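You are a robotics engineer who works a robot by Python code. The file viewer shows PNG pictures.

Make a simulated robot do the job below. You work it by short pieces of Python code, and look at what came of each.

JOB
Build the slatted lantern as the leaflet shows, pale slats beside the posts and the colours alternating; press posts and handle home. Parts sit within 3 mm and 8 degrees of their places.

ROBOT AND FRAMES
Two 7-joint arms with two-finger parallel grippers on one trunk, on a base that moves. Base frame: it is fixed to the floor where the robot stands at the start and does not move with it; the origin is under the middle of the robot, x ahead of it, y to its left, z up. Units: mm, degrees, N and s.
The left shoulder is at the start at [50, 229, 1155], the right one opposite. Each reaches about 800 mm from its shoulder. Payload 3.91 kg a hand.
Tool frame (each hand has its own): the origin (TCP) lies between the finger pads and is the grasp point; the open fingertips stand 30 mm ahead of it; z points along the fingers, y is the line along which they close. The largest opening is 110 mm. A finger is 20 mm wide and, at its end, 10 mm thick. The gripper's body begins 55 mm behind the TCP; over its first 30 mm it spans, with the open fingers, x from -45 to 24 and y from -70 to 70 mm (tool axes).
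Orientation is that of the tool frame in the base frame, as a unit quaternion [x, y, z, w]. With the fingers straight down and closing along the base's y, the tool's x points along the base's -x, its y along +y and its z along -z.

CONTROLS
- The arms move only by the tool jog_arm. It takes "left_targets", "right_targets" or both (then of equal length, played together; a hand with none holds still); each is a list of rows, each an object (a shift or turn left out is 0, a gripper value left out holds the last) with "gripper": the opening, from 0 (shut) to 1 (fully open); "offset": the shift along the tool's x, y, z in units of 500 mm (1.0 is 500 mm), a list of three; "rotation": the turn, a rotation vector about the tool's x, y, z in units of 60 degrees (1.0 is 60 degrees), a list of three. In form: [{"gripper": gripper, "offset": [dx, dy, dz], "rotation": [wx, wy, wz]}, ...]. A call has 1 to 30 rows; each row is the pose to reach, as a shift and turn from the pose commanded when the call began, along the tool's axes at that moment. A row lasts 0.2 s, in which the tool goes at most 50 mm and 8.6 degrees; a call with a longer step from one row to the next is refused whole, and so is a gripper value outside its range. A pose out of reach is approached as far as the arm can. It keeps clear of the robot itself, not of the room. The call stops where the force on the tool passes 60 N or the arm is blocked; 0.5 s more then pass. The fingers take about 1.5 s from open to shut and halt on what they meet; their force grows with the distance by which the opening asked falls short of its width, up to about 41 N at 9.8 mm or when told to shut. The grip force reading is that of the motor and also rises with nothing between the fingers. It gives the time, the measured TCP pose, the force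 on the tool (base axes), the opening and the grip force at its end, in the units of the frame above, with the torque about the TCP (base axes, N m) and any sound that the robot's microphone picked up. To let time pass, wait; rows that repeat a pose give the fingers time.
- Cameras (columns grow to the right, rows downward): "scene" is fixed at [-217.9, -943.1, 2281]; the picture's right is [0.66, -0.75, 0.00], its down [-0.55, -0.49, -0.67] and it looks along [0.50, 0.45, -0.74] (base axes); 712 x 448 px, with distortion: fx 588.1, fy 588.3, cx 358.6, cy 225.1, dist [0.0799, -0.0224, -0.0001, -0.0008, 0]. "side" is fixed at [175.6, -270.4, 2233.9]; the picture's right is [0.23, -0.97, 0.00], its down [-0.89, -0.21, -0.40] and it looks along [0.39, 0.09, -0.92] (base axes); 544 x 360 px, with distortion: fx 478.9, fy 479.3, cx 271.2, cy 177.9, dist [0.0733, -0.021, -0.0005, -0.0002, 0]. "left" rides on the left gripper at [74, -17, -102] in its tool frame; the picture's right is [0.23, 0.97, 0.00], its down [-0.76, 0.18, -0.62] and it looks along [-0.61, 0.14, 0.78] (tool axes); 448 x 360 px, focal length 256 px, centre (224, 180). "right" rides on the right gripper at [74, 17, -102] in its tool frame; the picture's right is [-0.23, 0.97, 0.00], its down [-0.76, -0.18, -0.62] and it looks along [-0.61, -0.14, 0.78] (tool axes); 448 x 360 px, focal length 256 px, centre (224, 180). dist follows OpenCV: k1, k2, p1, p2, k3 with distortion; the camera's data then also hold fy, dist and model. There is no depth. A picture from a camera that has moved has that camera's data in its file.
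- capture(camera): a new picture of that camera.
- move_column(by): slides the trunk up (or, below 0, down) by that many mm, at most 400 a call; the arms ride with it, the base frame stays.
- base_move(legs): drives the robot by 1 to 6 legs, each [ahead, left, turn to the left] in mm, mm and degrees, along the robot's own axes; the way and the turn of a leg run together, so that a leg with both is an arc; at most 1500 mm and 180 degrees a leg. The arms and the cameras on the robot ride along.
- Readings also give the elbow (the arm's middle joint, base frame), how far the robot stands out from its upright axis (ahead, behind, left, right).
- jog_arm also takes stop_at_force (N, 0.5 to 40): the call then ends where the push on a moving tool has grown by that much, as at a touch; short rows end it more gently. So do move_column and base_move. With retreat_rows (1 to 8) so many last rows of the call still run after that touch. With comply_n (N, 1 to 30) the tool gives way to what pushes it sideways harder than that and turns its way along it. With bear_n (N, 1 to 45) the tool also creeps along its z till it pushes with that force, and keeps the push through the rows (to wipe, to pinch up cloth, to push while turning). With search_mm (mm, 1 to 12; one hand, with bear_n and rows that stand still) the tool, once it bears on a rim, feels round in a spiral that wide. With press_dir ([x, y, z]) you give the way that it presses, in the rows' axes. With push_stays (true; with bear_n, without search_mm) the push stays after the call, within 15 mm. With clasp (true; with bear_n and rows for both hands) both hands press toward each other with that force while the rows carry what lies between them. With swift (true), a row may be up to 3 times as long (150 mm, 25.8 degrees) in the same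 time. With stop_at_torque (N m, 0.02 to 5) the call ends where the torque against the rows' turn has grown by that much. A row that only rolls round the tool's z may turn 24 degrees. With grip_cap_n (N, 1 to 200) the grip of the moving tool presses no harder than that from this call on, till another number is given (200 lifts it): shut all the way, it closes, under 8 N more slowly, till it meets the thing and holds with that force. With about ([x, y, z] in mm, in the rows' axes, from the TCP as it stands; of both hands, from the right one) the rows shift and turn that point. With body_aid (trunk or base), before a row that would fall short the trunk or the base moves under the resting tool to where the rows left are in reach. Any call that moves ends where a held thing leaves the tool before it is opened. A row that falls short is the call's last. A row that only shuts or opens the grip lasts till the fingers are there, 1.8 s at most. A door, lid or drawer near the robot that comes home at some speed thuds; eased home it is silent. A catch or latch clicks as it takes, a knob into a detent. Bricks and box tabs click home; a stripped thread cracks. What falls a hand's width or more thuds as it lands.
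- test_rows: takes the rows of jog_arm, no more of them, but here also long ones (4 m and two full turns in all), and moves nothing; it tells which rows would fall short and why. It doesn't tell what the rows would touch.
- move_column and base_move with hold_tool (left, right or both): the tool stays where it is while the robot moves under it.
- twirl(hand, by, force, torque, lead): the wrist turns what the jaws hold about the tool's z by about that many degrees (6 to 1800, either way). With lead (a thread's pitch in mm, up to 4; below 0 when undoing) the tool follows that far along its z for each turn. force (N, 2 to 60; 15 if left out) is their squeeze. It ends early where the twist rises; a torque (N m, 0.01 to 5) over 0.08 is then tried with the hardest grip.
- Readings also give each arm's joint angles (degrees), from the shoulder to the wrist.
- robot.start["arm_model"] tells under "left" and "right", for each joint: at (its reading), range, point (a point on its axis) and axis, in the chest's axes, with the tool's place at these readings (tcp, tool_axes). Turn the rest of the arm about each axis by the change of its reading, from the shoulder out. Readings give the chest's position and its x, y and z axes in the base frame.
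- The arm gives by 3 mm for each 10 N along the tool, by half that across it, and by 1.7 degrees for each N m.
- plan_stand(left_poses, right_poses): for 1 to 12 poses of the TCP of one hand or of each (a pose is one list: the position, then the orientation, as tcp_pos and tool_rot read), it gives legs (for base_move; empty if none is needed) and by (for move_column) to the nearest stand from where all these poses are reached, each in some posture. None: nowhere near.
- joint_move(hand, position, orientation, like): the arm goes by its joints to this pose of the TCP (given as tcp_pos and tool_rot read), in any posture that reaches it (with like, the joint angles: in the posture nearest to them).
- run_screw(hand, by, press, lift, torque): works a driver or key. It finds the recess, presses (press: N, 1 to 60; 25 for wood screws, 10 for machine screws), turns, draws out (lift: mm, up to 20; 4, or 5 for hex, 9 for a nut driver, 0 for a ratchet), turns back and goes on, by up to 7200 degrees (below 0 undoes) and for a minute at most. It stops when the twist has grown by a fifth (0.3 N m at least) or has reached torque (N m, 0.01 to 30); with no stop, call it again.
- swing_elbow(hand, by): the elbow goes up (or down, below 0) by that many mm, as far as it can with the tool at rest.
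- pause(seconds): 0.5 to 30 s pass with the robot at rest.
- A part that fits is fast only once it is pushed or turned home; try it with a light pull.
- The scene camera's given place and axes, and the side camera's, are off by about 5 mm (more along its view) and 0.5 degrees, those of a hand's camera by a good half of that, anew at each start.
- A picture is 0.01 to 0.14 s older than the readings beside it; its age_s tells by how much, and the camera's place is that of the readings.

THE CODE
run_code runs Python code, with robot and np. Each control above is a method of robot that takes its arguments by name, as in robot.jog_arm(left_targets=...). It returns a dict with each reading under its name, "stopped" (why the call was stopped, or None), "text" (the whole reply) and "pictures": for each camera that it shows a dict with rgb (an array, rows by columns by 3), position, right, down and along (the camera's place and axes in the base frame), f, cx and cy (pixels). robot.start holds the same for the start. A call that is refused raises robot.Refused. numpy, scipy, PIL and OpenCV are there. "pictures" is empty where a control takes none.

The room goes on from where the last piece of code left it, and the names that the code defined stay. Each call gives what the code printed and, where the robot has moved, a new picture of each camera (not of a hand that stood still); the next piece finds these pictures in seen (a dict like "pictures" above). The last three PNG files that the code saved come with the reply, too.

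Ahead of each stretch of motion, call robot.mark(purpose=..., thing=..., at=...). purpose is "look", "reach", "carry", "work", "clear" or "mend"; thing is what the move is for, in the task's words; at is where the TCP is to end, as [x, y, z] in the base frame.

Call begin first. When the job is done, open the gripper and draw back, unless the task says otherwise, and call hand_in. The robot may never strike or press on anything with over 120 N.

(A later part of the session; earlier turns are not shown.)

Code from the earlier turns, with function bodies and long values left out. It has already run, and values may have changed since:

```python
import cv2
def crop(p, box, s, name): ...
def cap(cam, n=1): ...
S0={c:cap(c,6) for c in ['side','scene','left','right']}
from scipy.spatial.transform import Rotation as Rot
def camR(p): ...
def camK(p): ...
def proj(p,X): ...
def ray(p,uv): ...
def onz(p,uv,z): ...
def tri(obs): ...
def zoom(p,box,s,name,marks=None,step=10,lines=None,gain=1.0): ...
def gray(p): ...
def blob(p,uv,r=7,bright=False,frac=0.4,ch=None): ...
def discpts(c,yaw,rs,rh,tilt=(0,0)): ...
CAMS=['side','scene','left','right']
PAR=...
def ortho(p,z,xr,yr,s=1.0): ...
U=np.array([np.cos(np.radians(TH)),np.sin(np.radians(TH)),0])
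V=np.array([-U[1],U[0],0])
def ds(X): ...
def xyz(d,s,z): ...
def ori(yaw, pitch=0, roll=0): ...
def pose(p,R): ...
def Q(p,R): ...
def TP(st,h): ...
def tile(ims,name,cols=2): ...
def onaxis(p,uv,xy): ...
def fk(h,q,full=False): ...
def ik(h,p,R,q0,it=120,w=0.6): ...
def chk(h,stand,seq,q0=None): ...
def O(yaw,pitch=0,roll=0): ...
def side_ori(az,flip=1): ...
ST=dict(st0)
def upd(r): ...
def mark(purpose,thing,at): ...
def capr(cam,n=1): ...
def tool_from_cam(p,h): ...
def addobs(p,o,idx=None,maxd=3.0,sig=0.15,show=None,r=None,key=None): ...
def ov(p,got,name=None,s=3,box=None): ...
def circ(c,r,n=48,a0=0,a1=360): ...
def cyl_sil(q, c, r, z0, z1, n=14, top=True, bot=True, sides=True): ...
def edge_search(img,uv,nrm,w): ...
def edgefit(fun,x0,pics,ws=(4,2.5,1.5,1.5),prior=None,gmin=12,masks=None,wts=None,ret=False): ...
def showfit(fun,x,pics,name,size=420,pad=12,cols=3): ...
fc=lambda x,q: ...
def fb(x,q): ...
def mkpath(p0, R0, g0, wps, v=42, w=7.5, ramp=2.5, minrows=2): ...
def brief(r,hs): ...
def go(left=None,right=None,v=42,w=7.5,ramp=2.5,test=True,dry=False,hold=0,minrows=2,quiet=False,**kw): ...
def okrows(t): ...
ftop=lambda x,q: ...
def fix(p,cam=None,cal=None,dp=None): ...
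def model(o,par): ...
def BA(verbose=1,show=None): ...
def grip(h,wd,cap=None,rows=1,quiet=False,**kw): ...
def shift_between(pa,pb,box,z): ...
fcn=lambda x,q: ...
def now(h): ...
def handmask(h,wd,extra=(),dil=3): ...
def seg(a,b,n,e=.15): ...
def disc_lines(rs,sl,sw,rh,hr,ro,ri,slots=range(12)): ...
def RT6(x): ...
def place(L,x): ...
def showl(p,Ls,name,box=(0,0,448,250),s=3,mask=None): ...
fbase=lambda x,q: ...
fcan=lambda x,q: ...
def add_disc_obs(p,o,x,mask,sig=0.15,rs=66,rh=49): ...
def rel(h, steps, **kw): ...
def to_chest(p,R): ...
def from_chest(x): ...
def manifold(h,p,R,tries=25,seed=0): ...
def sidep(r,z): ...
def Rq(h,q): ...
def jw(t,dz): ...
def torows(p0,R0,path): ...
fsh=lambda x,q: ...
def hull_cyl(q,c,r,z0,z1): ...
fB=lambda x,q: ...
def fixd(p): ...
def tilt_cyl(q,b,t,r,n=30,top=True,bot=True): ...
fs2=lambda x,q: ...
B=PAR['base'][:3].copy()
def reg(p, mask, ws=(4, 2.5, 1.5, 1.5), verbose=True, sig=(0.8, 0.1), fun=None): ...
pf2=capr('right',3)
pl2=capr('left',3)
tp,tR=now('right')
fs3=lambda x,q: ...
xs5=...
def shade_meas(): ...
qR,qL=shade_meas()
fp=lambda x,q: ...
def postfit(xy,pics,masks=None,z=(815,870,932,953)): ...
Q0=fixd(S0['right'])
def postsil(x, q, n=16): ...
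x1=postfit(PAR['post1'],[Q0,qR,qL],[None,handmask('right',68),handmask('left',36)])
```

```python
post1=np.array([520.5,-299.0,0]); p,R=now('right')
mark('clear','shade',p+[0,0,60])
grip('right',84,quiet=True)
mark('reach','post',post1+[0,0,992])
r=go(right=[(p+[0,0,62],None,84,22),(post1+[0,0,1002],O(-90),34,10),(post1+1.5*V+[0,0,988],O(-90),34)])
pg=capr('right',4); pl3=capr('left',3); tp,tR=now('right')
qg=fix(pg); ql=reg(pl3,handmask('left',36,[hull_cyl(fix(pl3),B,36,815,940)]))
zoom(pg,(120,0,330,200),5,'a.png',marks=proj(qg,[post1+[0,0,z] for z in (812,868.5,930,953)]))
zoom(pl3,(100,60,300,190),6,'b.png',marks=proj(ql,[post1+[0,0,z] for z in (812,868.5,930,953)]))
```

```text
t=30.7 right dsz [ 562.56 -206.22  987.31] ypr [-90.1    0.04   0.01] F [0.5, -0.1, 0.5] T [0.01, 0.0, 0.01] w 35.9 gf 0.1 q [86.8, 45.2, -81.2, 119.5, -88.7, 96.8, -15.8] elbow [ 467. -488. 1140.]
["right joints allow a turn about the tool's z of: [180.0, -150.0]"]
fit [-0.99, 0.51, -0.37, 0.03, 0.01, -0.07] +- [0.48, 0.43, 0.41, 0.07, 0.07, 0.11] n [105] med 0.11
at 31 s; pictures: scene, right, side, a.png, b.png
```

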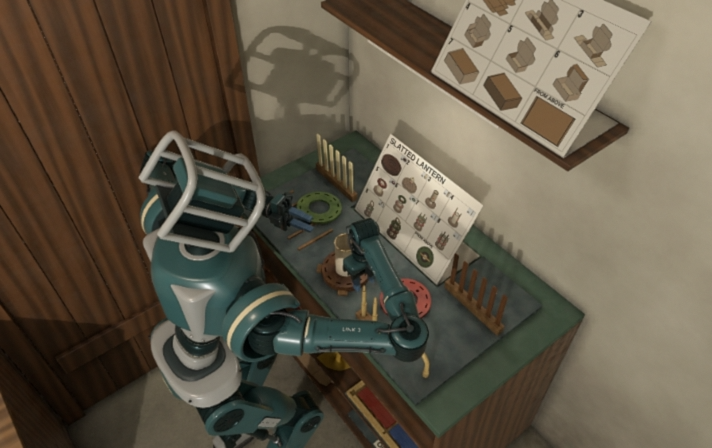

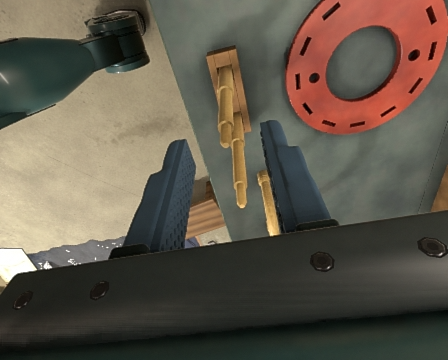

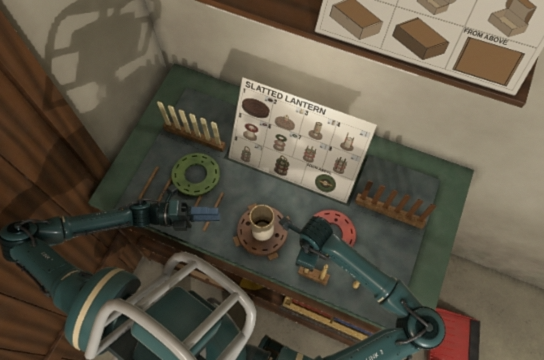

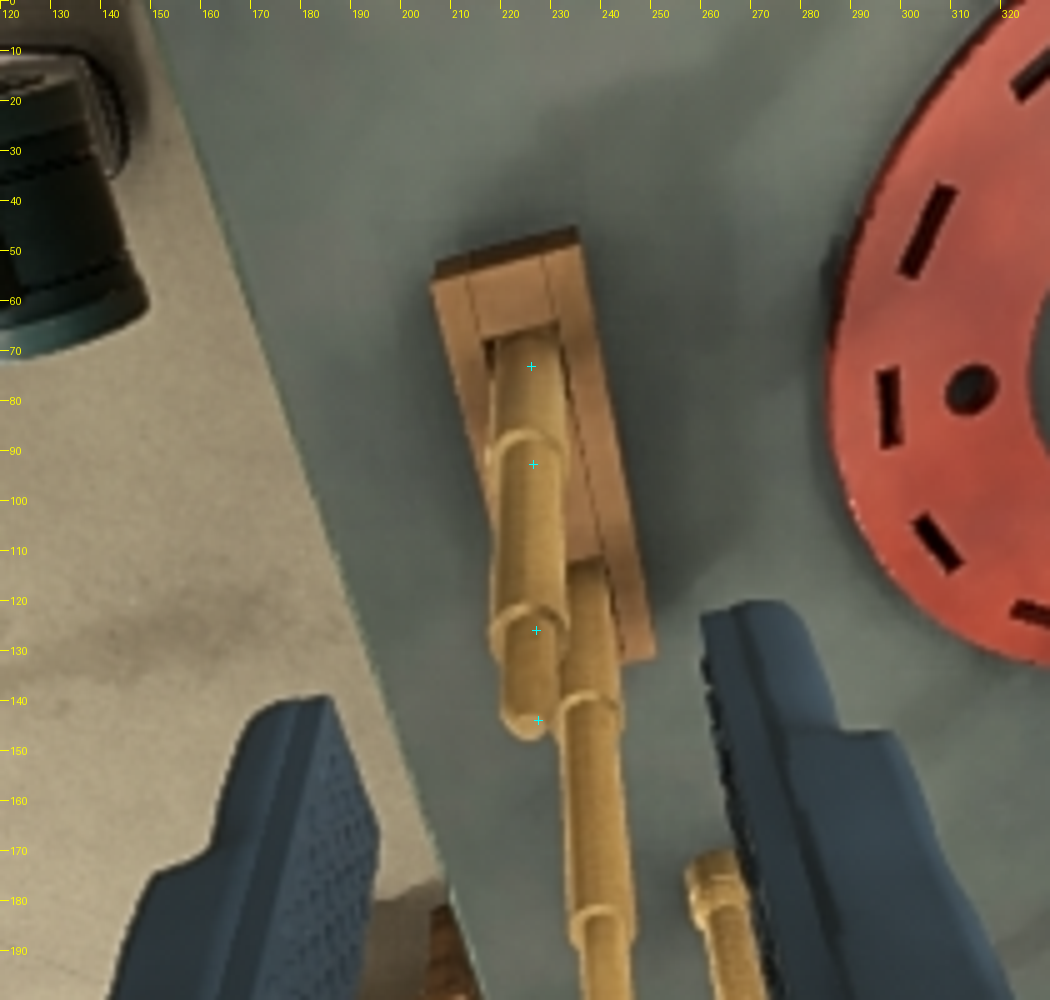

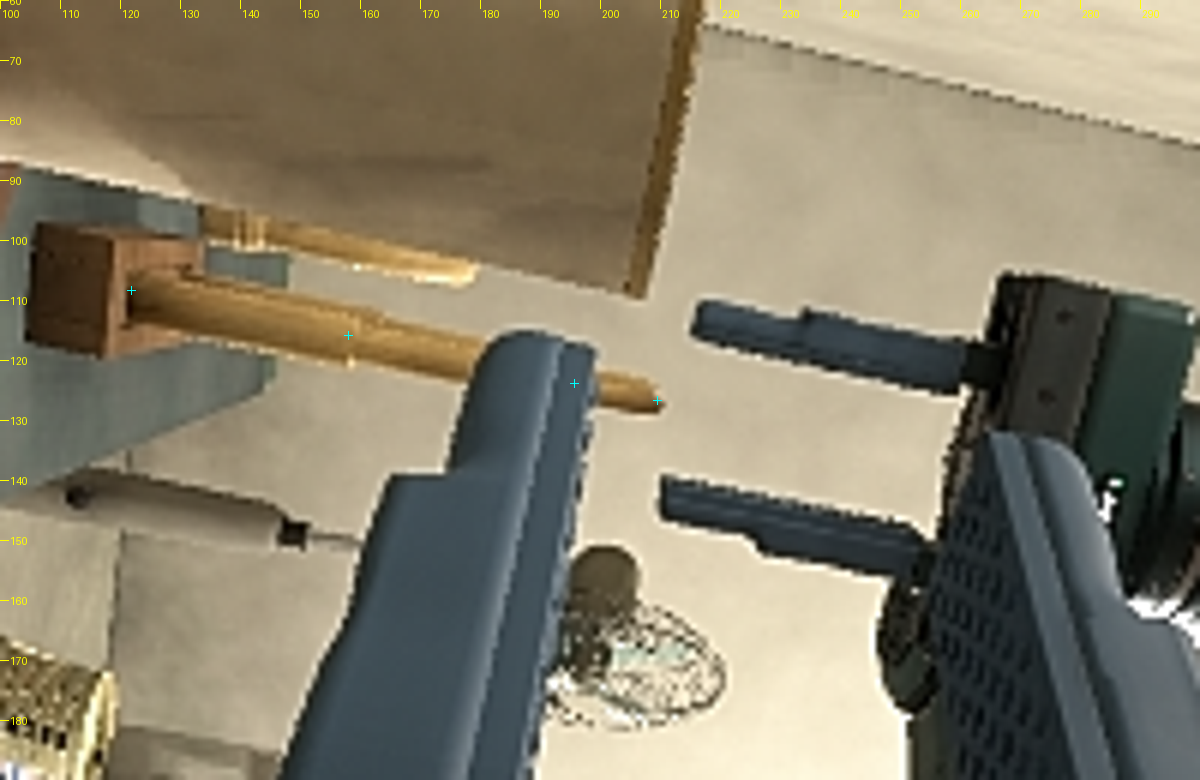

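```python
rp=PAR['red']; mg_=handmask('right',36)
fR=lambda x,q: place(disc_lines(66,x[6],x[7],49,x[8],x[9],x[10]),x)
xr=edgefit(fR,[*rp[:4],0,0,17,4.8,5.5,77.3,36],[qg],masks=[mg_])
add_disc_obs(pg,'red',xr,mg_,0.3); BA(1,['rs','rh','base','red','fing'])
qg=fix(pg); tpc,_=tool_from_cam(pg,'right')
def postfit2(xy,pics,masks=None,z=(813,868.5,930,951)):
    return edgefit(lambda x,q: fp(np.r_[x,z],q),[xy[0],xy[1],6.8,5,3.3],pics,masks=masks,ws=(3,2,1.5,1.5),prior=([xy[0],xy[1],6.8,5,3.3],[1,1,1,1,1]))
x1=postfit2(post1,[qg],[mg_]); dlt=np.array([x1[0],x1[1],0])-tpc; print(ds(dlt))
mark('reach','post',[x1[0],x1[1],923])
r=rel('right',[((dlt@U)*U+[0,0,923-tpc[2]],None,24)],v=30)
r=grip('right',0,200)
assert 6<ST['right_gripper_width']<12
ph=capr('right',3); zoom(ph,(160,20,300,230),5,'a.png')
```

```text
fit [651.72, -350.72, 801.72, -9.74, 0.04, -0.05, 16.65, 4.39, 5.3, 77.72, 36.96] +- [0.08, 0.1, 0.24, 0.05, 0.11, 0.11, 0.11, 0.08, 0.06, 0.08, 0.1] n [257] med 0.1
cost 132.1
side [ 0.25  4.22 -0.06  0.32  0.09  0.03  0.  ] +- [2.67 3.26 1.71 0.12 0.1  0.06 0.01]
scene [ 0.66  1.41  6.67 -0.03 -0.34 -0.49  0.  ] +- [3.01 3.03 2.6  0.09 0.09 0.08 0.01]
left [-2.39  0.84 -0.87  0.01 -0.25  0.13 -0.  ] +- [0.23 0.35 0.45 0.08 0.07 0.06 0.01]
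right [-0.48 -2.97  5.89  0.38 -0.1  -0.02 -0.  ] +- [0.22 0.37 0.46 0.08 0.07 0.05 0.01]
rs [65.83] +- [0.08]
rh [48.883] +- [0.08]
base [611.867, -142.025, 816.82, 80.29, -0.0, -0.0] +- [0.23 0.27 0.39 0.06 0.   0.  ]
red [651.407, -350.052, 802.653, -9.805, -0.0, 0.0] +- [0.33 0.38 0.5  0.07 0.   0.  ]
fing [9.69, 55.904, 30.11, -0.028] +- [0.09 0.18 0.46 0.18]
right 0 [-0.48 -0.16  0.72 -0.01  0.01 -0.03]
left 0 [ 0.14 -0.01  0.05 -0.01 -0.    0.01]
right t1.9 [ 0.41  0.54 -0.14  0.04 -0.01  0.  ]
left t1.9 [-0.27  0.39  0.1   0.02  0.01 -0.02]
left t4.2 [ 0.08 -0.76  0.   -0.01 -0.   -0.01]
left t9.6 [ 0.18  0.62 -0.47  0.   -0.    0.04]
right t24.7 [-0.06 -0.71 -0.15 -0.02  0.01  0.01]
left t24.7 [ 0.03 -0.19 -0.01 -0.   -0.    0.  ]
right t30.7 [-0.01  0.19  0.04  0.01 -0.   -0.01]
fit [519.7, -298.75, 7.02, 5.18, 3.36] +- [0.44, 1.07, 0.15, 0.12, 0.11] n [40] med 0.17
[  -0.04   -1.27 -987.23]
t=32.0 right dsz [ 563.39 -204.87  923.08] ypr [-90.27  -0.03  -0.07] F [0.6, 0.1, -0.9] T [0.01, 0.01, -0.02] w 23.9 gf 0.1 q [79.7, 45.2, -85.8, 118.9, -97.8, 90.8, -16.5] elbow [ 459. -489. 1113.]
["right joints allow a turn about the tool's z of: [190.0, -150.0]"]
t=32.8 right dsz [ 563.39 -204.92  921.99] ypr [-90.25   0.07  -0.2 ] F [-1.0, 0.5, -1.2] T [0.0, 0.13, 0.03] w 9.1 gf 41.2 q [79.7, 45.2, -85.7, 118.8, -97.6, 90.9, -16.6] elbow [ 459. -489. 1113.]
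["right joints allow a turn about the tool's z of: [190.0, -150.0]"]
at 33 s; pictures: scene, right, side, a.png
```

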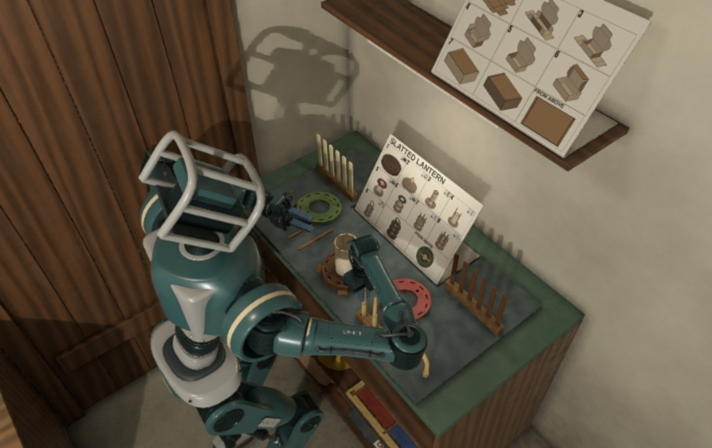

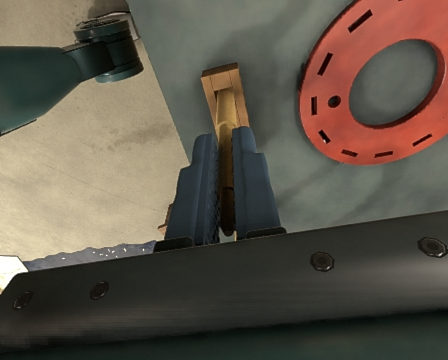

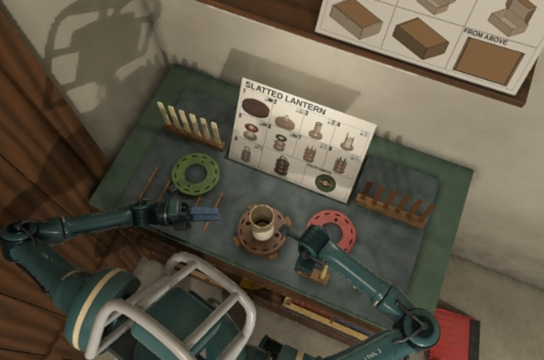

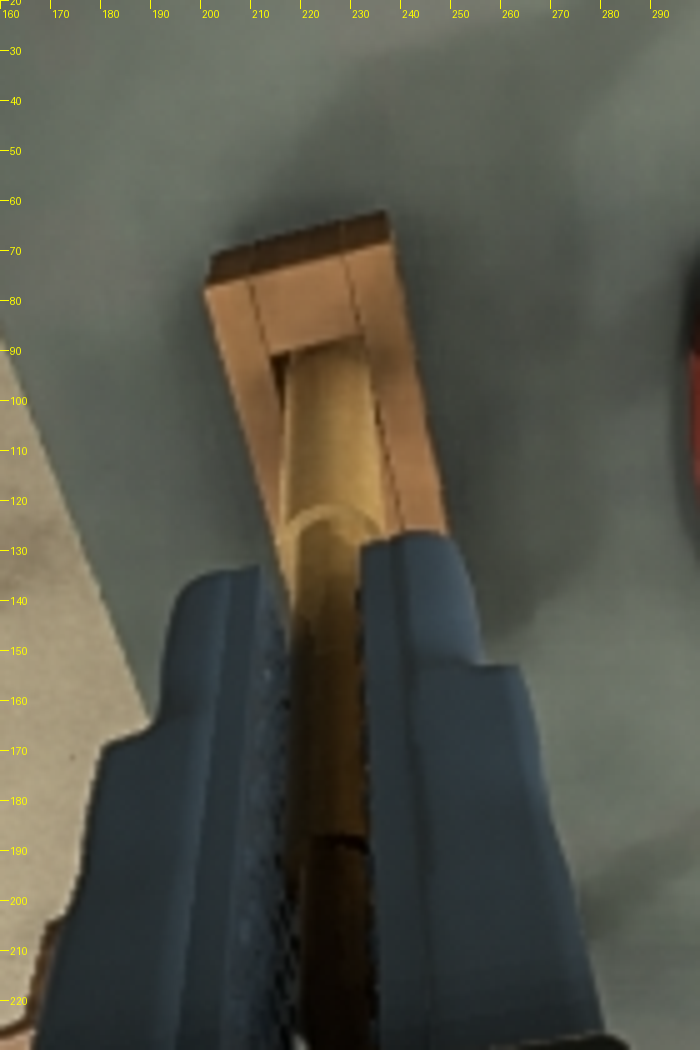

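```python
B=PAR['base'][:3].copy(); Bd=ds(B); holes=model('base',PAR)[12:]; print(ds(holes[0]),ds(holes[1]))
p,R=now('right'); zg=p[2]
mark('carry','post',[holes[0][0],holes[0][1],zg+5])
h0=holes[0]+1.3*V
r=go(right=[(p-0.6*U+[0,0,46],None,None,18),(xyz(548,-50,zg+46),O(-90),None,30),(xyz(565,24,zg+44),None,None,30),(np.r_[h0[:2],zg+42]+4*V,None,None,10),(np.r_[h0[:2],zg+29],)],v=36)
pi_=capr('right',4); pl4=capr('left',4); tp,tR=now('right')
tile([zoom(pi_,(150,30,300,170),5.5,None),zoom(pl4,(10,0,160,140),5.5,None)],'a.png')
```

```text
[627.07  11.43 816.82] [626.96 -86.33 816.82]
t=35.5 right dsz [626.81  12.13 951.32] ypr [-89.65  -0.2    0.32] F [-0.6, -1.2, -0.7] T [-0.01, -0.02, -0.02] w 9.1 gf 41.2 q [85.7, 2.5, -86.5, 80.0, -95.2, 92.6, -13.1] elbow [ 540. -275. 1129.]
["right joints allow a turn about the tool's z of: [190.0, -150.0]"]
at 36 s; pictures: scene, right, side, a.png
```

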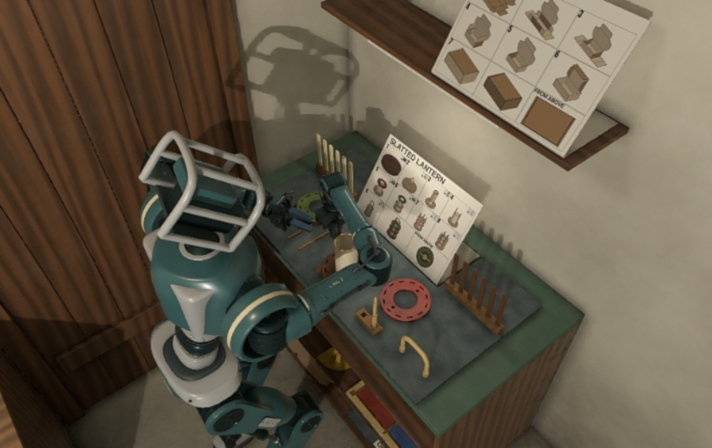

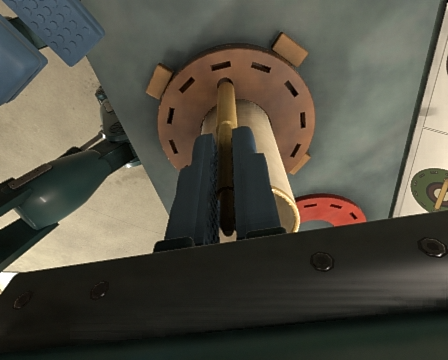

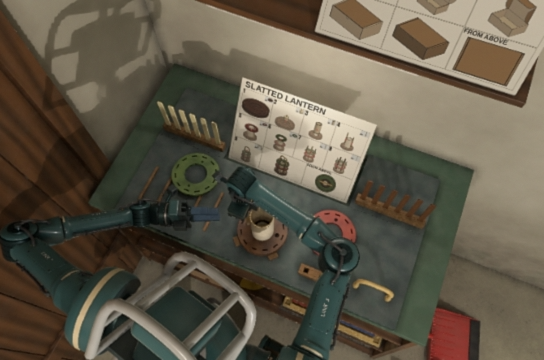

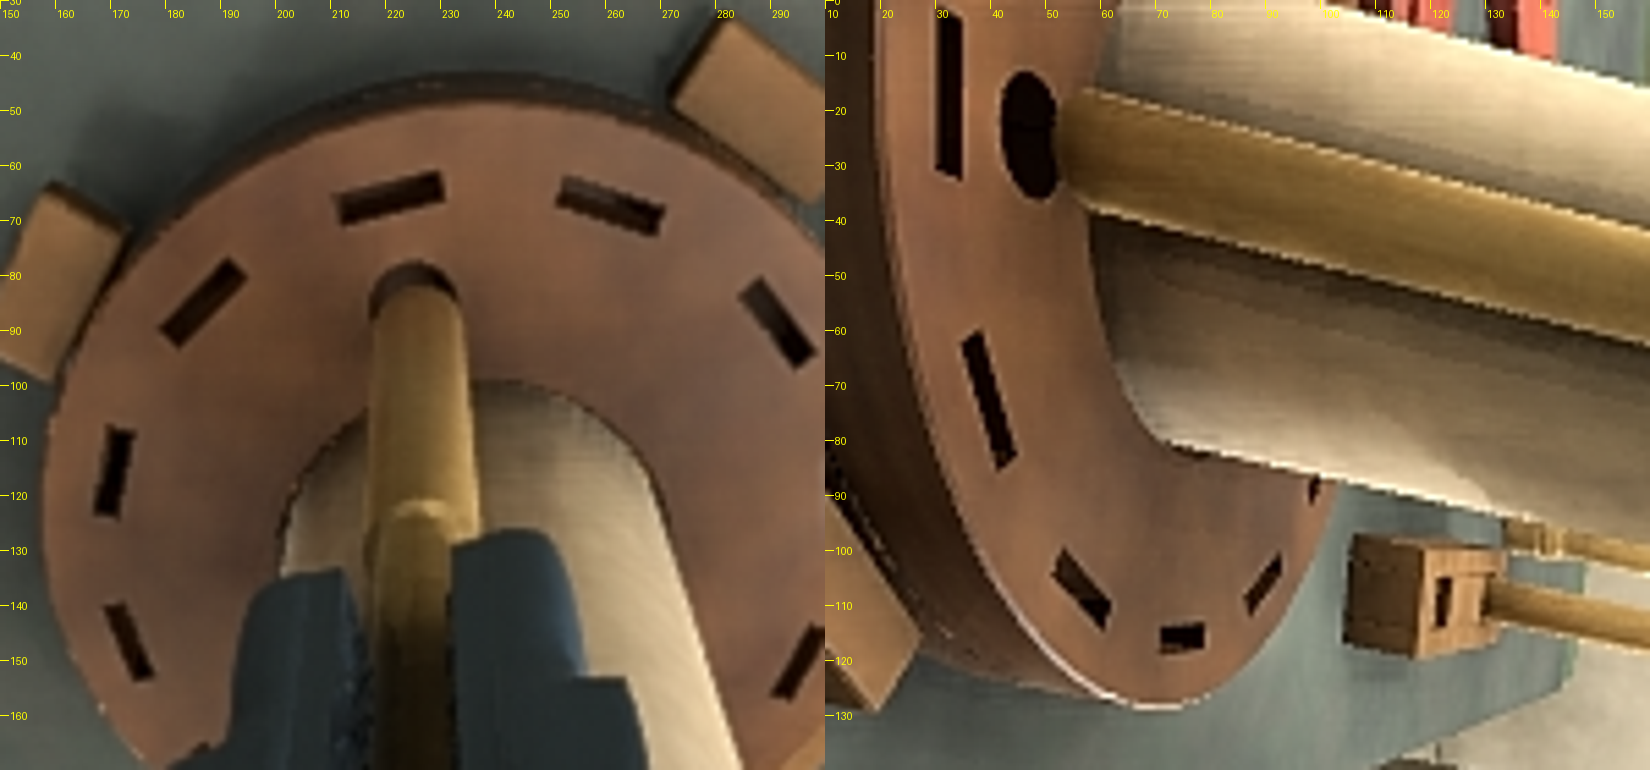

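```python
hp=holes[0]
qR=reg(pi_,handmask('right',9,[hull_cyl(fix(pi_),B,36,817,940),hull_cyl(fix(pi_),hp,8.5,817,900)]))
qL=reg(pl4,handmask('left',36,[hull_cyl(fix(pl4),B,36,815,940),hull_cyl(fix(pl4),hp,8.5,820,900)]))
def postlines(x,q):
    # x: foot x,y, z of chamfer top, lean x,y (per mm), r1, z of shoulder 1, r2
    b=np.array(x[:3]); ax=np.array([x[3],x[4],1.]); s1=b+ax*(x[6]-x[2])
    L=tilt_cyl(q,b,s1,x[5],n=24,top=False,bot=(q['cam']=='right'))
    o=np.array(q['position'])-s1; az=np.degrees(np.arctan2(o[1],o[0]))
    L.append(circ(s1,x[5],8,az-55,az+55))
    if q['cam']=='left': L+=tilt_cyl(q,s1+ax*2,s1+ax*22,x[7],n=12,top=False,bot=False)
    return L
xp=edgefit(postlines,[hp[0],hp[1],825,0,0,6.8,897.5,5],[qR,qL],masks=[handmask('right',9,dil=1),handmask('left',36,dil=1)],ws=(3,2,1.5,1.5),gmin=8,prior=([0,0,0,0,0,0,0,5],[1e4,1e4,1e4,.01,.01,1e3,1e4,.3]))
print('foot-hole (d,s,z)',ds(xp[:3]-hp),'lean deg',np.degrees(ds([xp[3],xp[4],0])), 'tcp-hole',ds(tp-hp))
tile([showl(qR,postlines(xp,qR)+[circ(hp,7.2)],None,box=(195,70,255,140),s=10),showl(qL,postlines(xp,qL)+[circ(hp,7.2)],None,box=(35,0,215,80),s=7)],'a.png',1)
zoom(pl4,(35,5,85,50),18,'b.png',gain=1.4,step=5)
```

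```text
fit [0.09, 0.86, 0.69, 0.01, -0.03, -0.05] +- [0.4, 0.36, 0.27, 0.09, 0.09, 0.07] n [159] med 0.17
fit [-1.05, 0.35, -0.56, 0.01, 0.01, -0.09] +- [0.51, 0.53, 0.49, 0.07, 0.08, 0.12] n [91] med 0.12
fit [620.22, -95.33, 824.2, -0.0, -0.0, 7.04, 899.0, 5.29] +- [0.08, 0.32, 1.02, 0.0, 0.0, 0.04, 0.15, 0.07] n [51, 43] med 0.1
foot-hole (d,s,z) [ 0.36 -1.45  7.38] lean deg [-0.26 -0.07  0.  ] tcp-hole [ -0.26   0.7  134.51]
at 36 s; pictures: a.png, b.png
```

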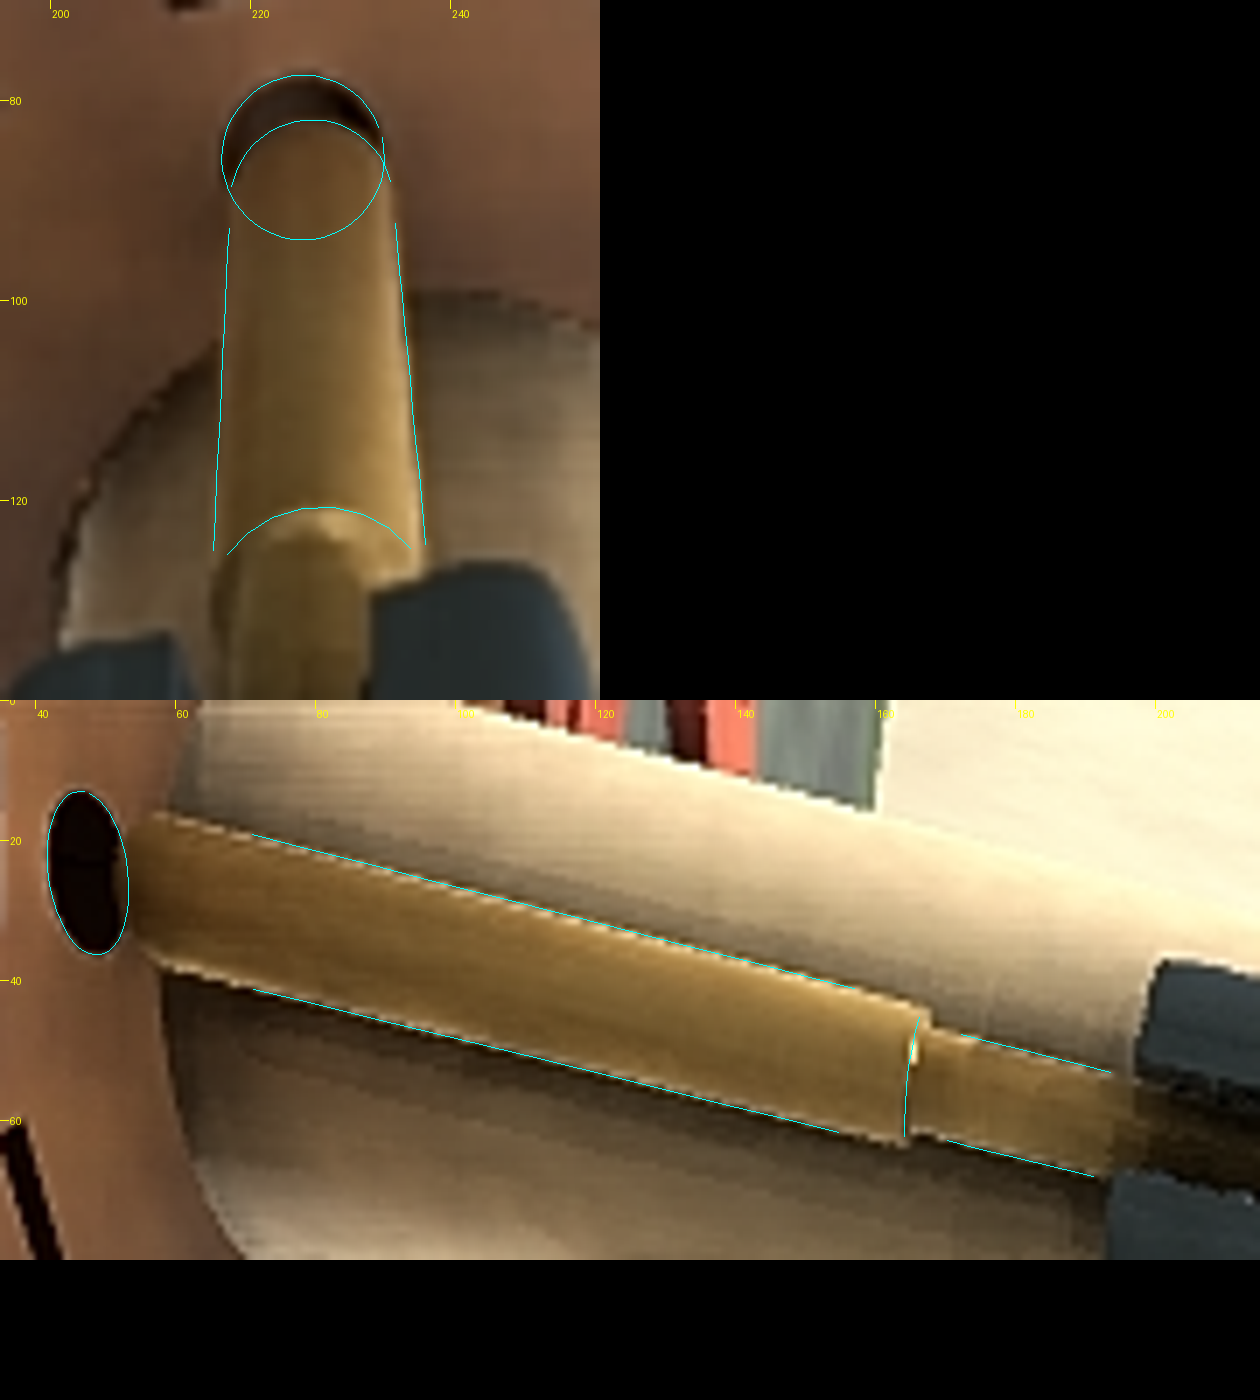

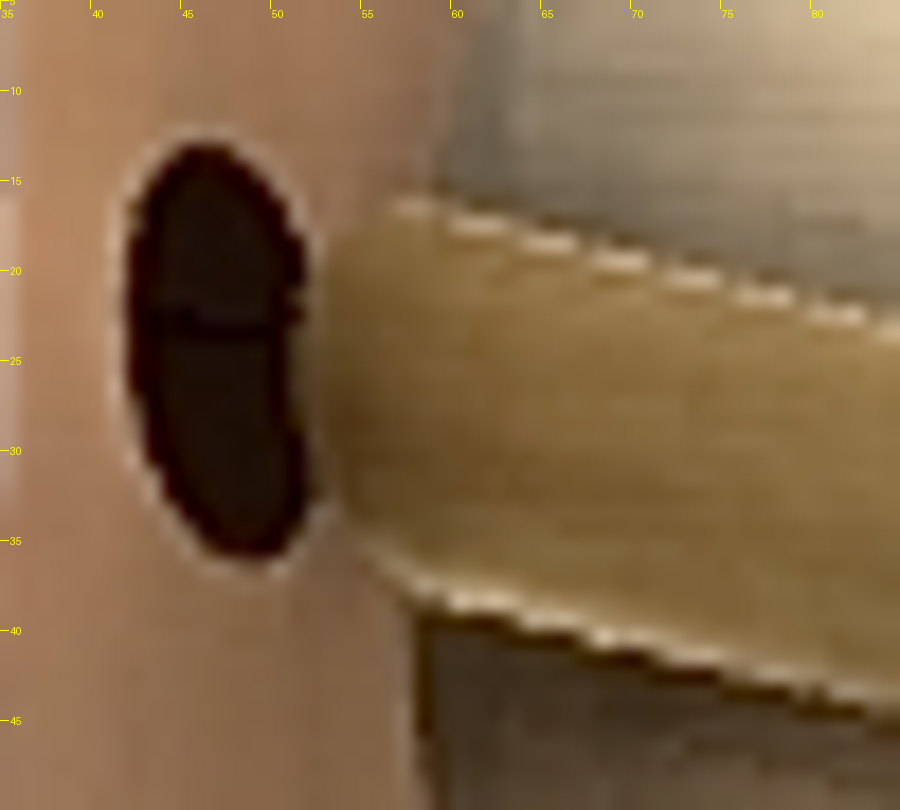

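```python
c=-0.35*U+1.3*V
r=rel('right',[(c+[0,0,-2.5],),(c+[0,0,-28],)],v=4,ramp=1,stop_at_force=4)
def post_meas(hp,z1=897):
    a=capr('right',3); b=capr('left',3); tp,tR=now('right')
    qR=reg(a,handmask('right',9,[hull_cyl(fix(a),B,36,817,940),hull_cyl(fix(a),hp,8.5,817,900)]))
    qL=reg(b,handmask('left',36,[hull_cyl(fix(b),B,36,815,940),hull_cyl(fix(b),hp,8.5,817,900)]))
    z1=tp[2]-52.3
    x=edgefit(postlines,[hp[0],hp[1],max(818,z1-75),0,0,7,z1,5.2],[qR,qL],masks=[handmask('right',9,dil=1),handmask('left',36,dil=1)],ws=(3,2,1.5,1.5),gmin=8,prior=([0,0,max(818,z1-75),0,0,0,0,5.2],[1e4,1e4,.7,.01,.01,1e3,1e4,.3]))
    print('foot-hole (d,s,z)',ds(x[:3]-hp),'lean deg',np.degrees(ds([x[3],x[4],0])),'shoulder1',x[6],'tcp-hole',ds(tp-hp))
    tile([showl(qR,[circ(hp,7.2)],None,box=(195,60,255,140),s=7),showl(qL,[circ(hp,7.2)],None,box=(25,0,215,80),s=6)],'a.png',1)
    return x
xp=post_meas(hp)
```

```text
t=37.6 right dsz [626.9   12.79 932.79] ypr [-89.8   -0.05   0.27] F [1.0, 0.7, -0.3] T [0.04, 0.04, 0.01] w 9.1 gf 40.7 q [84.0, 2.5, -87.8, 79.8, -96.4, 90.9, -13.2] elbow [ 537. -275. 1120.]
STOPPED stopped in row 8 (right hand): the force on the tool changed by as much as was asked; the commanded pose now lies on the row's line, as far along as the tool got
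["right joints allow a turn about the tool's z of: [190.0, -160.0]", 'heard: snap', "stopped in row 8 (right hand): the force on the tool changed by as much as was asked; the commanded pose now lies on the row's line, as far along as the tool got"]
fit [-0.49, 0.77, 0.36, 0.04, 0.04, 0.03] +- [0.39, 0.37, 0.29, 0.1, 0.09, 0.06] n [150] med 0.15
fit [-0.43, 1.03, -0.31, 0.05, 0.08, -0.01] +- [0.41, 0.51, 0.48, 0.08, 0.11, 0.08] n [95] med 0.11
fit [620.17, -93.36, 817.4, -0.0, -0.0, 7.04, 881.55, 5.34] +- [0.1, 0.3, 0.94, 0.0, 0.01, 0.04, 0.15, 0.09] n [51, 42] med 0.13
foot-hole (d,s,z) [-0.02  0.48  0.58] lean deg [-0.14 -0.17  0.  ] shoulder1 881.5533003318932 tcp-hole [ -0.17   1.35 115.97]
at 38 s; pictures: scene, right, side, a.png
```

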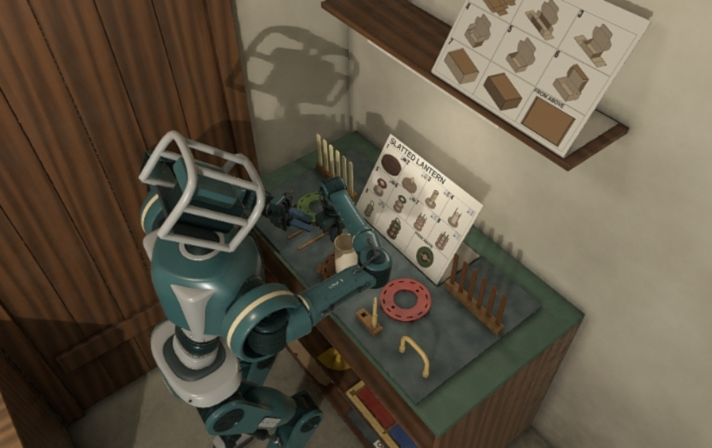

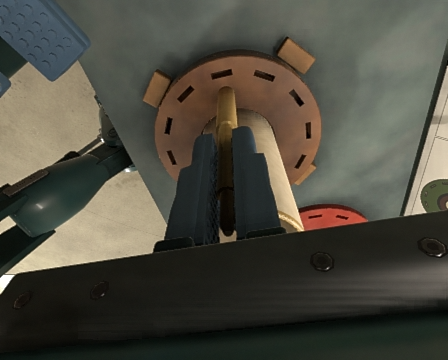

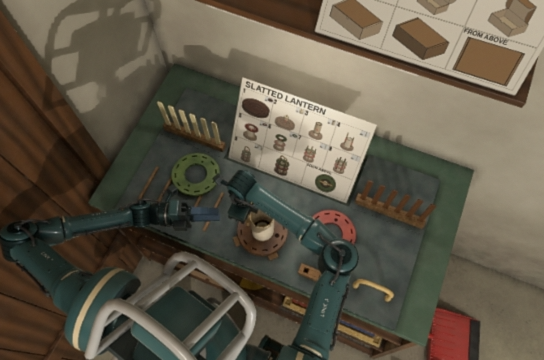

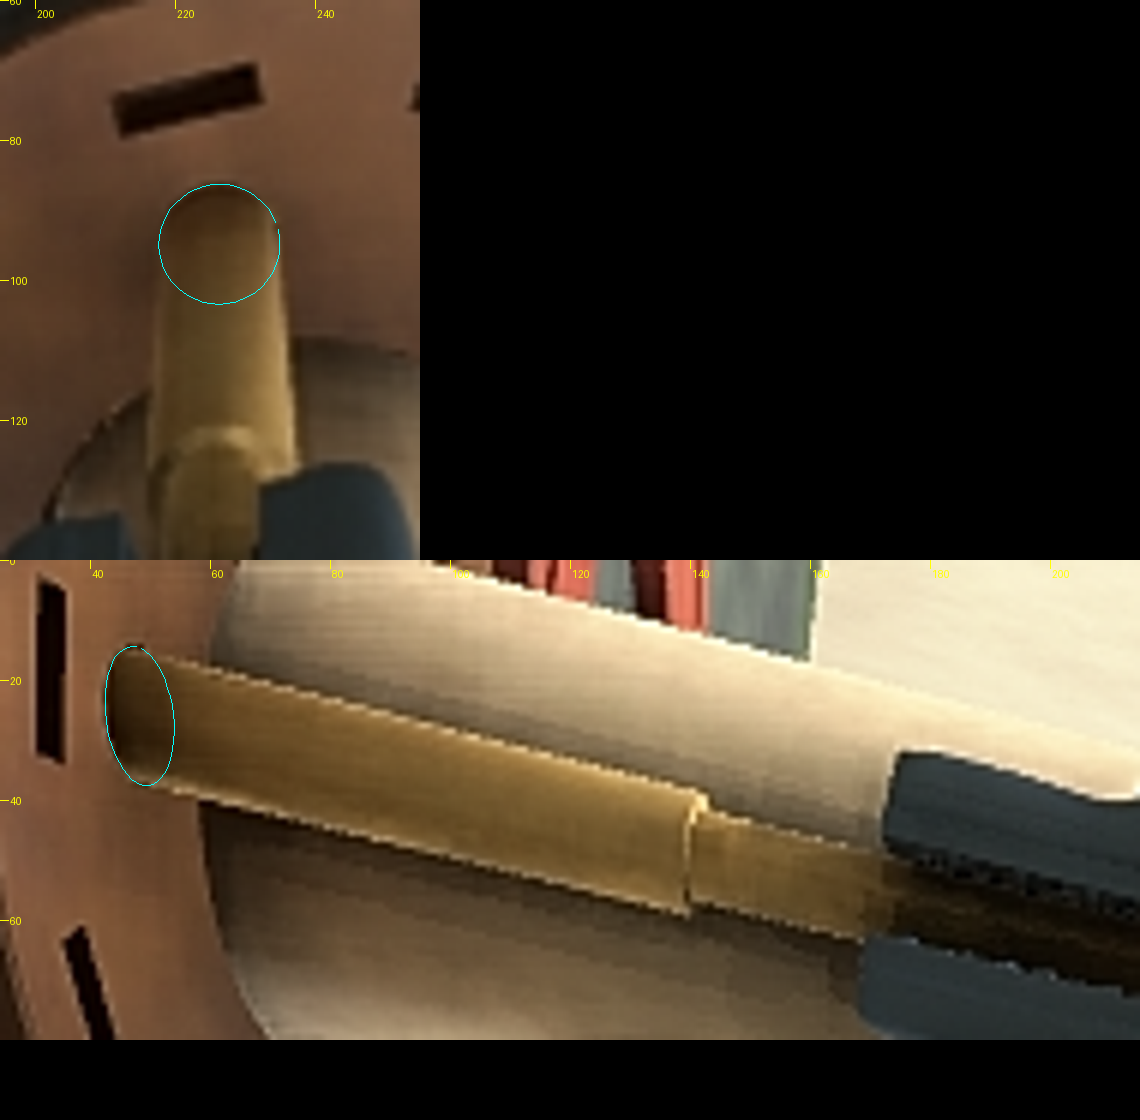

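```python
mark('work','post',now('right')[0])
r=rel('right',[([0,0,-9],)],v=3,ramp=1,stop_at_force=20)
a0=capr('left',2); z0=now('right')[0][2]
r=rel('right',[([0,0,1.8],)],v=1,ramp=1,hold=3)
a1=capr('left',2); print(r['text'])
def shf(a,b,box):
    A=gray(a)[box[1]:box[3],box[0]:box[2]]; Bm=gray(b)[box[1]:box[3],box[0]:box[2]]
    W=np.eye(2,3,dtype=np.float32); cv2.findTransformECC(A,Bm,W,cv2.MOTION_TRANSLATION,(3,200,1e-6),None,3); return W[:,2]
print('base slots',shf(a0,a1,(24,0,40,40)),shf(a0,a1,(28,55,50,92)),'post ledge',shf(a0,a1,(128,32,155,66)),'rack',shf(a0,a1,(100,94,128,124)))
```

```text
t=38.8 right dsz [626.42  12.63 932.48] ypr [-89.77  -0.04   0.36] F [0.9, -0.2, 17.8] T [-0.01, 0.17, -0.01] w 9.1 gf 41.5 q [83.9, 2.5, -87.8, 79.7, -96.6, 90.8, -13.2] elbow [ 537. -275. 1120.]
["right joints allow a turn about the tool's z of: [190.0, -160.0]"]
t=40.1 right dsz [626.42  12.71 932.44] ypr [-89.77  -0.05   0.37] F [1.9, -0.9, 13.8] T [-0.04, 0.13, -0.04] w 9.1 gf 41.0 q [84.0, 2.5, -87.8, 79.8, -96.6, 90.8, -13.1] elbow [ 537. -275. 1120.]
["right joints allow a turn about the tool's z of: [190.0, -160.0]"]
time: 40.1
left_tcp_pos: [579.6, 4.6, 950.3]
left_tool_rot: [0.7, 0.078, 0.077, 0.706]
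left_contact_force: [0.2, -0.6, 0.9]
left_mean force: [-0.21, -0.22, 0.11]
left_wrist_torque: [0.03, 0.02, 0.02]
left_gripper_width: 36.0
left_grasp_force: 0.1
left_joint angles: [32.7, 72.8, -67.1, 117.4, 13.8, 29.4, -47.2]
left_elbow: [369.9, 409.3, 1060.9]
right_tcp_pos: [619.7, -92.8, 932.2]
right_tool_rot: [0.763, 0.647, 0.002, 0.003]
right_contact_force: [1.9, -0.9, 13.8]
right_mean force: [2.02, -0.04, 13.97]
right_wrist_torque: [-0.04, 0.13, -0.04]
right_gripper_width: 9.1
right_grasp_force: 41.0
right_joint angles: [84.0, 2.5, -87.8, 79.8, -96.6, 90.8, -13.1]
right_elbow: [483.8, -360.9, 1120.1]
right joints allow a turn about the tool's z of: [190.0, -160.0]
trunk travel left (down, up): [-372.0, 131.0]
robot x, y, heading: [172.6, -79.1, -9.5]
stands out: [501.0, 295.0, 586.0, 295.0]
chest position: [168.5, -81.5, 1151.5]
chest axes: [[0.9857, -0.1687, 0.0008], [0.1687, 0.9857, 0.0002], [-0.0008, 0.0, 1.0]]
base slots [-0.3   0.27] [-0.39  0.1 ] post ledge [-0.27  0.16] rack [-0.21  0.05]
at 40 s; pictures: scene, side
```

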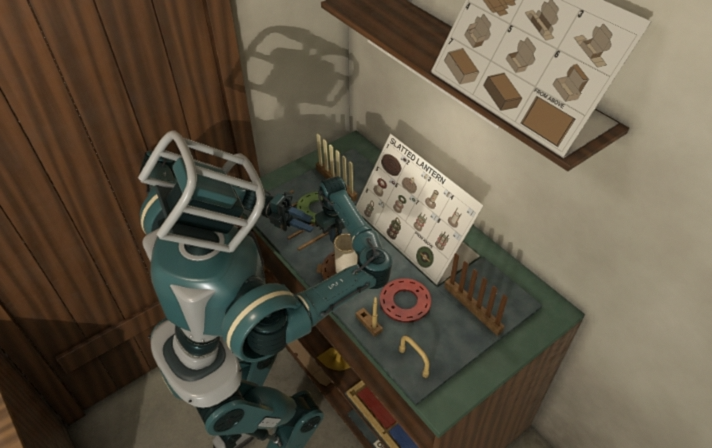

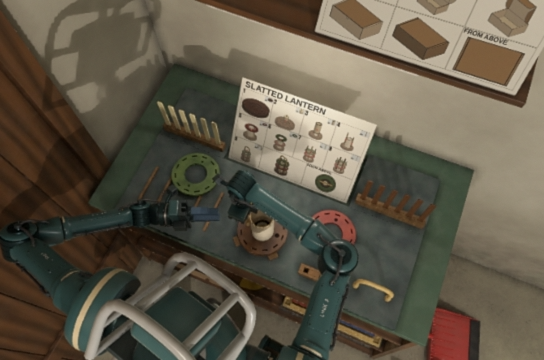

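```python
r=rel('right',[([0,0,7.2+2.4],)],v=4,ramp=1,hold=3)
a2=capr('left',2); print(r['right_mean force'])
print('base slots',shf(a0,a2,(24,0,40,40)),shf(a0,a2,(28,55,50,92)),'post ledge',shf(a0,a2,(128,32,155,66)),'rack',shf(a0,a2,(100,94,128,124)))
```

```text
t=41.6 right dsz [626.62  12.25 935.47] ypr [-89.74   0.12   0.29] F [-0.1, 0.3, -3.2] T [0.14, 0.0, 0.03] w 9.1 gf 41.1 q [84.2, 2.8, -87.6, 80.2, -96.4, 90.9, -13.0] elbow [ 543. -278. 1120.]
["right joints allow a turn about the tool's z of: [190.0, -160.0]"]
[-0.04, -0.25, -3.08]
Traceback (most recent call last):
  File "code46", line 4, in <module>
    print('base slots',shf(a0,a2,(24,0,40,40)),shf(a0,a2,(28,55,50,92)),'post ledge',shf(a0,a2,(128,32,155,66)),'rack',shf(a0,a2,(100,94,128,124)))
                       ~~~^^^^^^^^^^^^^^^^^^^^
  File "code45", line 9, in shf
    W=np.eye(2,3,dtype=np.float32); cv2.findTransformECC(A,Bm,W,cv2.MOTION_TRANSLATION,(3,200,1e-6),None,3); return W[:,2]
                                    ~~~~~~~~~~~~~~~~~~~~^^^^^^^^^^^^^^^^^^^^^^^^^^^^^^^^^^^^^^^^^^^^^^^^^^^
cv2.error: OpenCV(4.12.0) /io/opencv/modules/video/src/ecc.cpp:589: error: (-7:Iterations do not converge) The algorithm stopped before its convergence. The correlation is going to be minimized. Images may be uncorrelated or non-overlapped in function 'findTransformECC'
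at 42 s; pictures: scene, side
```

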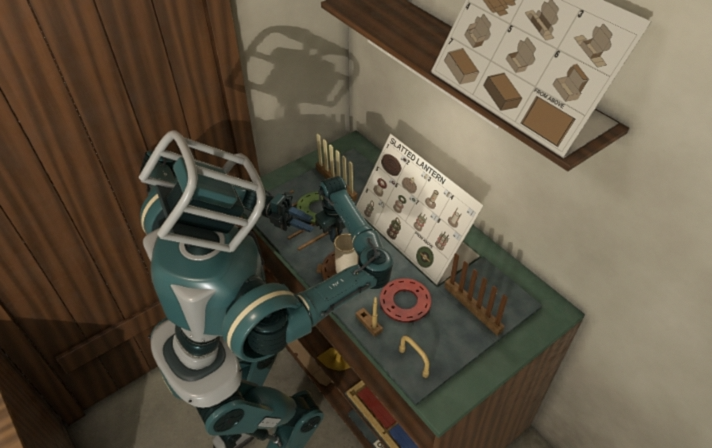

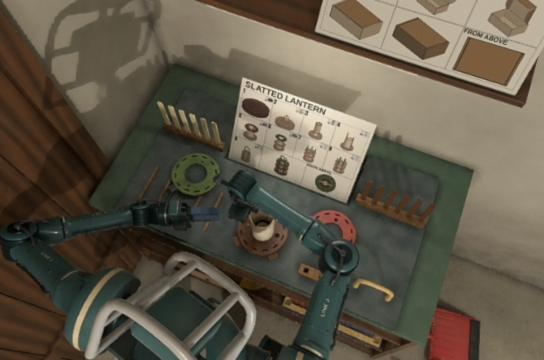

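```python
r=rel('right',[([0,0,-2.9],)],v=2,ramp=1)
p,R=now('right')
mark('clear','post',p+[0,0,80])
grip('right',22,quiet=True)
post2=np.array([511.6,-347.3,0])
mark('reach','post',post2+[0,0,990])
r=go(right=[(p+[0,0,88],None,22,14),(post2+[0,0,1010],O(-5),24,15),(post2+[0,0,990],O(0),24)])
pg2=capr('right',4); qg=fix(pg2); tpc,_=tool_from_cam(pg2,'right')
x2=postfit2(post2,[qg],[handmask('right',24)]); print(ds(np.r_[x2[:2],0]-tpc))
showl(qg,fp(np.r_[x2,813,868.5,930,951],qg),'a.png',box=(150,20,300,190),s=6)
pl5=capr('left',3); zoom(pl5,(0,0,300,150),4,'b.png')
```

```text
t=42.5 right dsz [626.41  12.98 932.92] ypr [-89.89   0.02   0.21] F [0.6, -0.4, -1.7] T [0.12, 0.03, 0.01] w 9.1 gf 40.6 q [84.1, 2.5, -87.8, 79.8, -96.4, 90.8, -13.1] elbow [ 538. -273. 1120.]
["right joints allow a turn about the tool's z of: [190.0, -160.0]"]
t=47.0 right dsz [ 561.16 -258.08  990.37] ypr [-0.03 -0.18 -0.24] F [0.6, -0.7, 0.5] T [-0.02, -0.02, -0.02] w 24.2 gf 0.0 q [83.7, 54.4, -77.0, 121.6, -89.2, 98.8, -113.2] elbow [ 428. -522. 1135.]
["right joints allow a turn about the tool's z of: [280.0, -50.0]"]
fit [511.4, -347.69, 7.05, 5.34, 3.51] +- [1.0, 0.41, 0.14, 0.11, 0.11] n [38] med 0.14
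[   1.61   -0.03 -990.74]
at 47 s; pictures: scene, right, side, a.png, b.png
```

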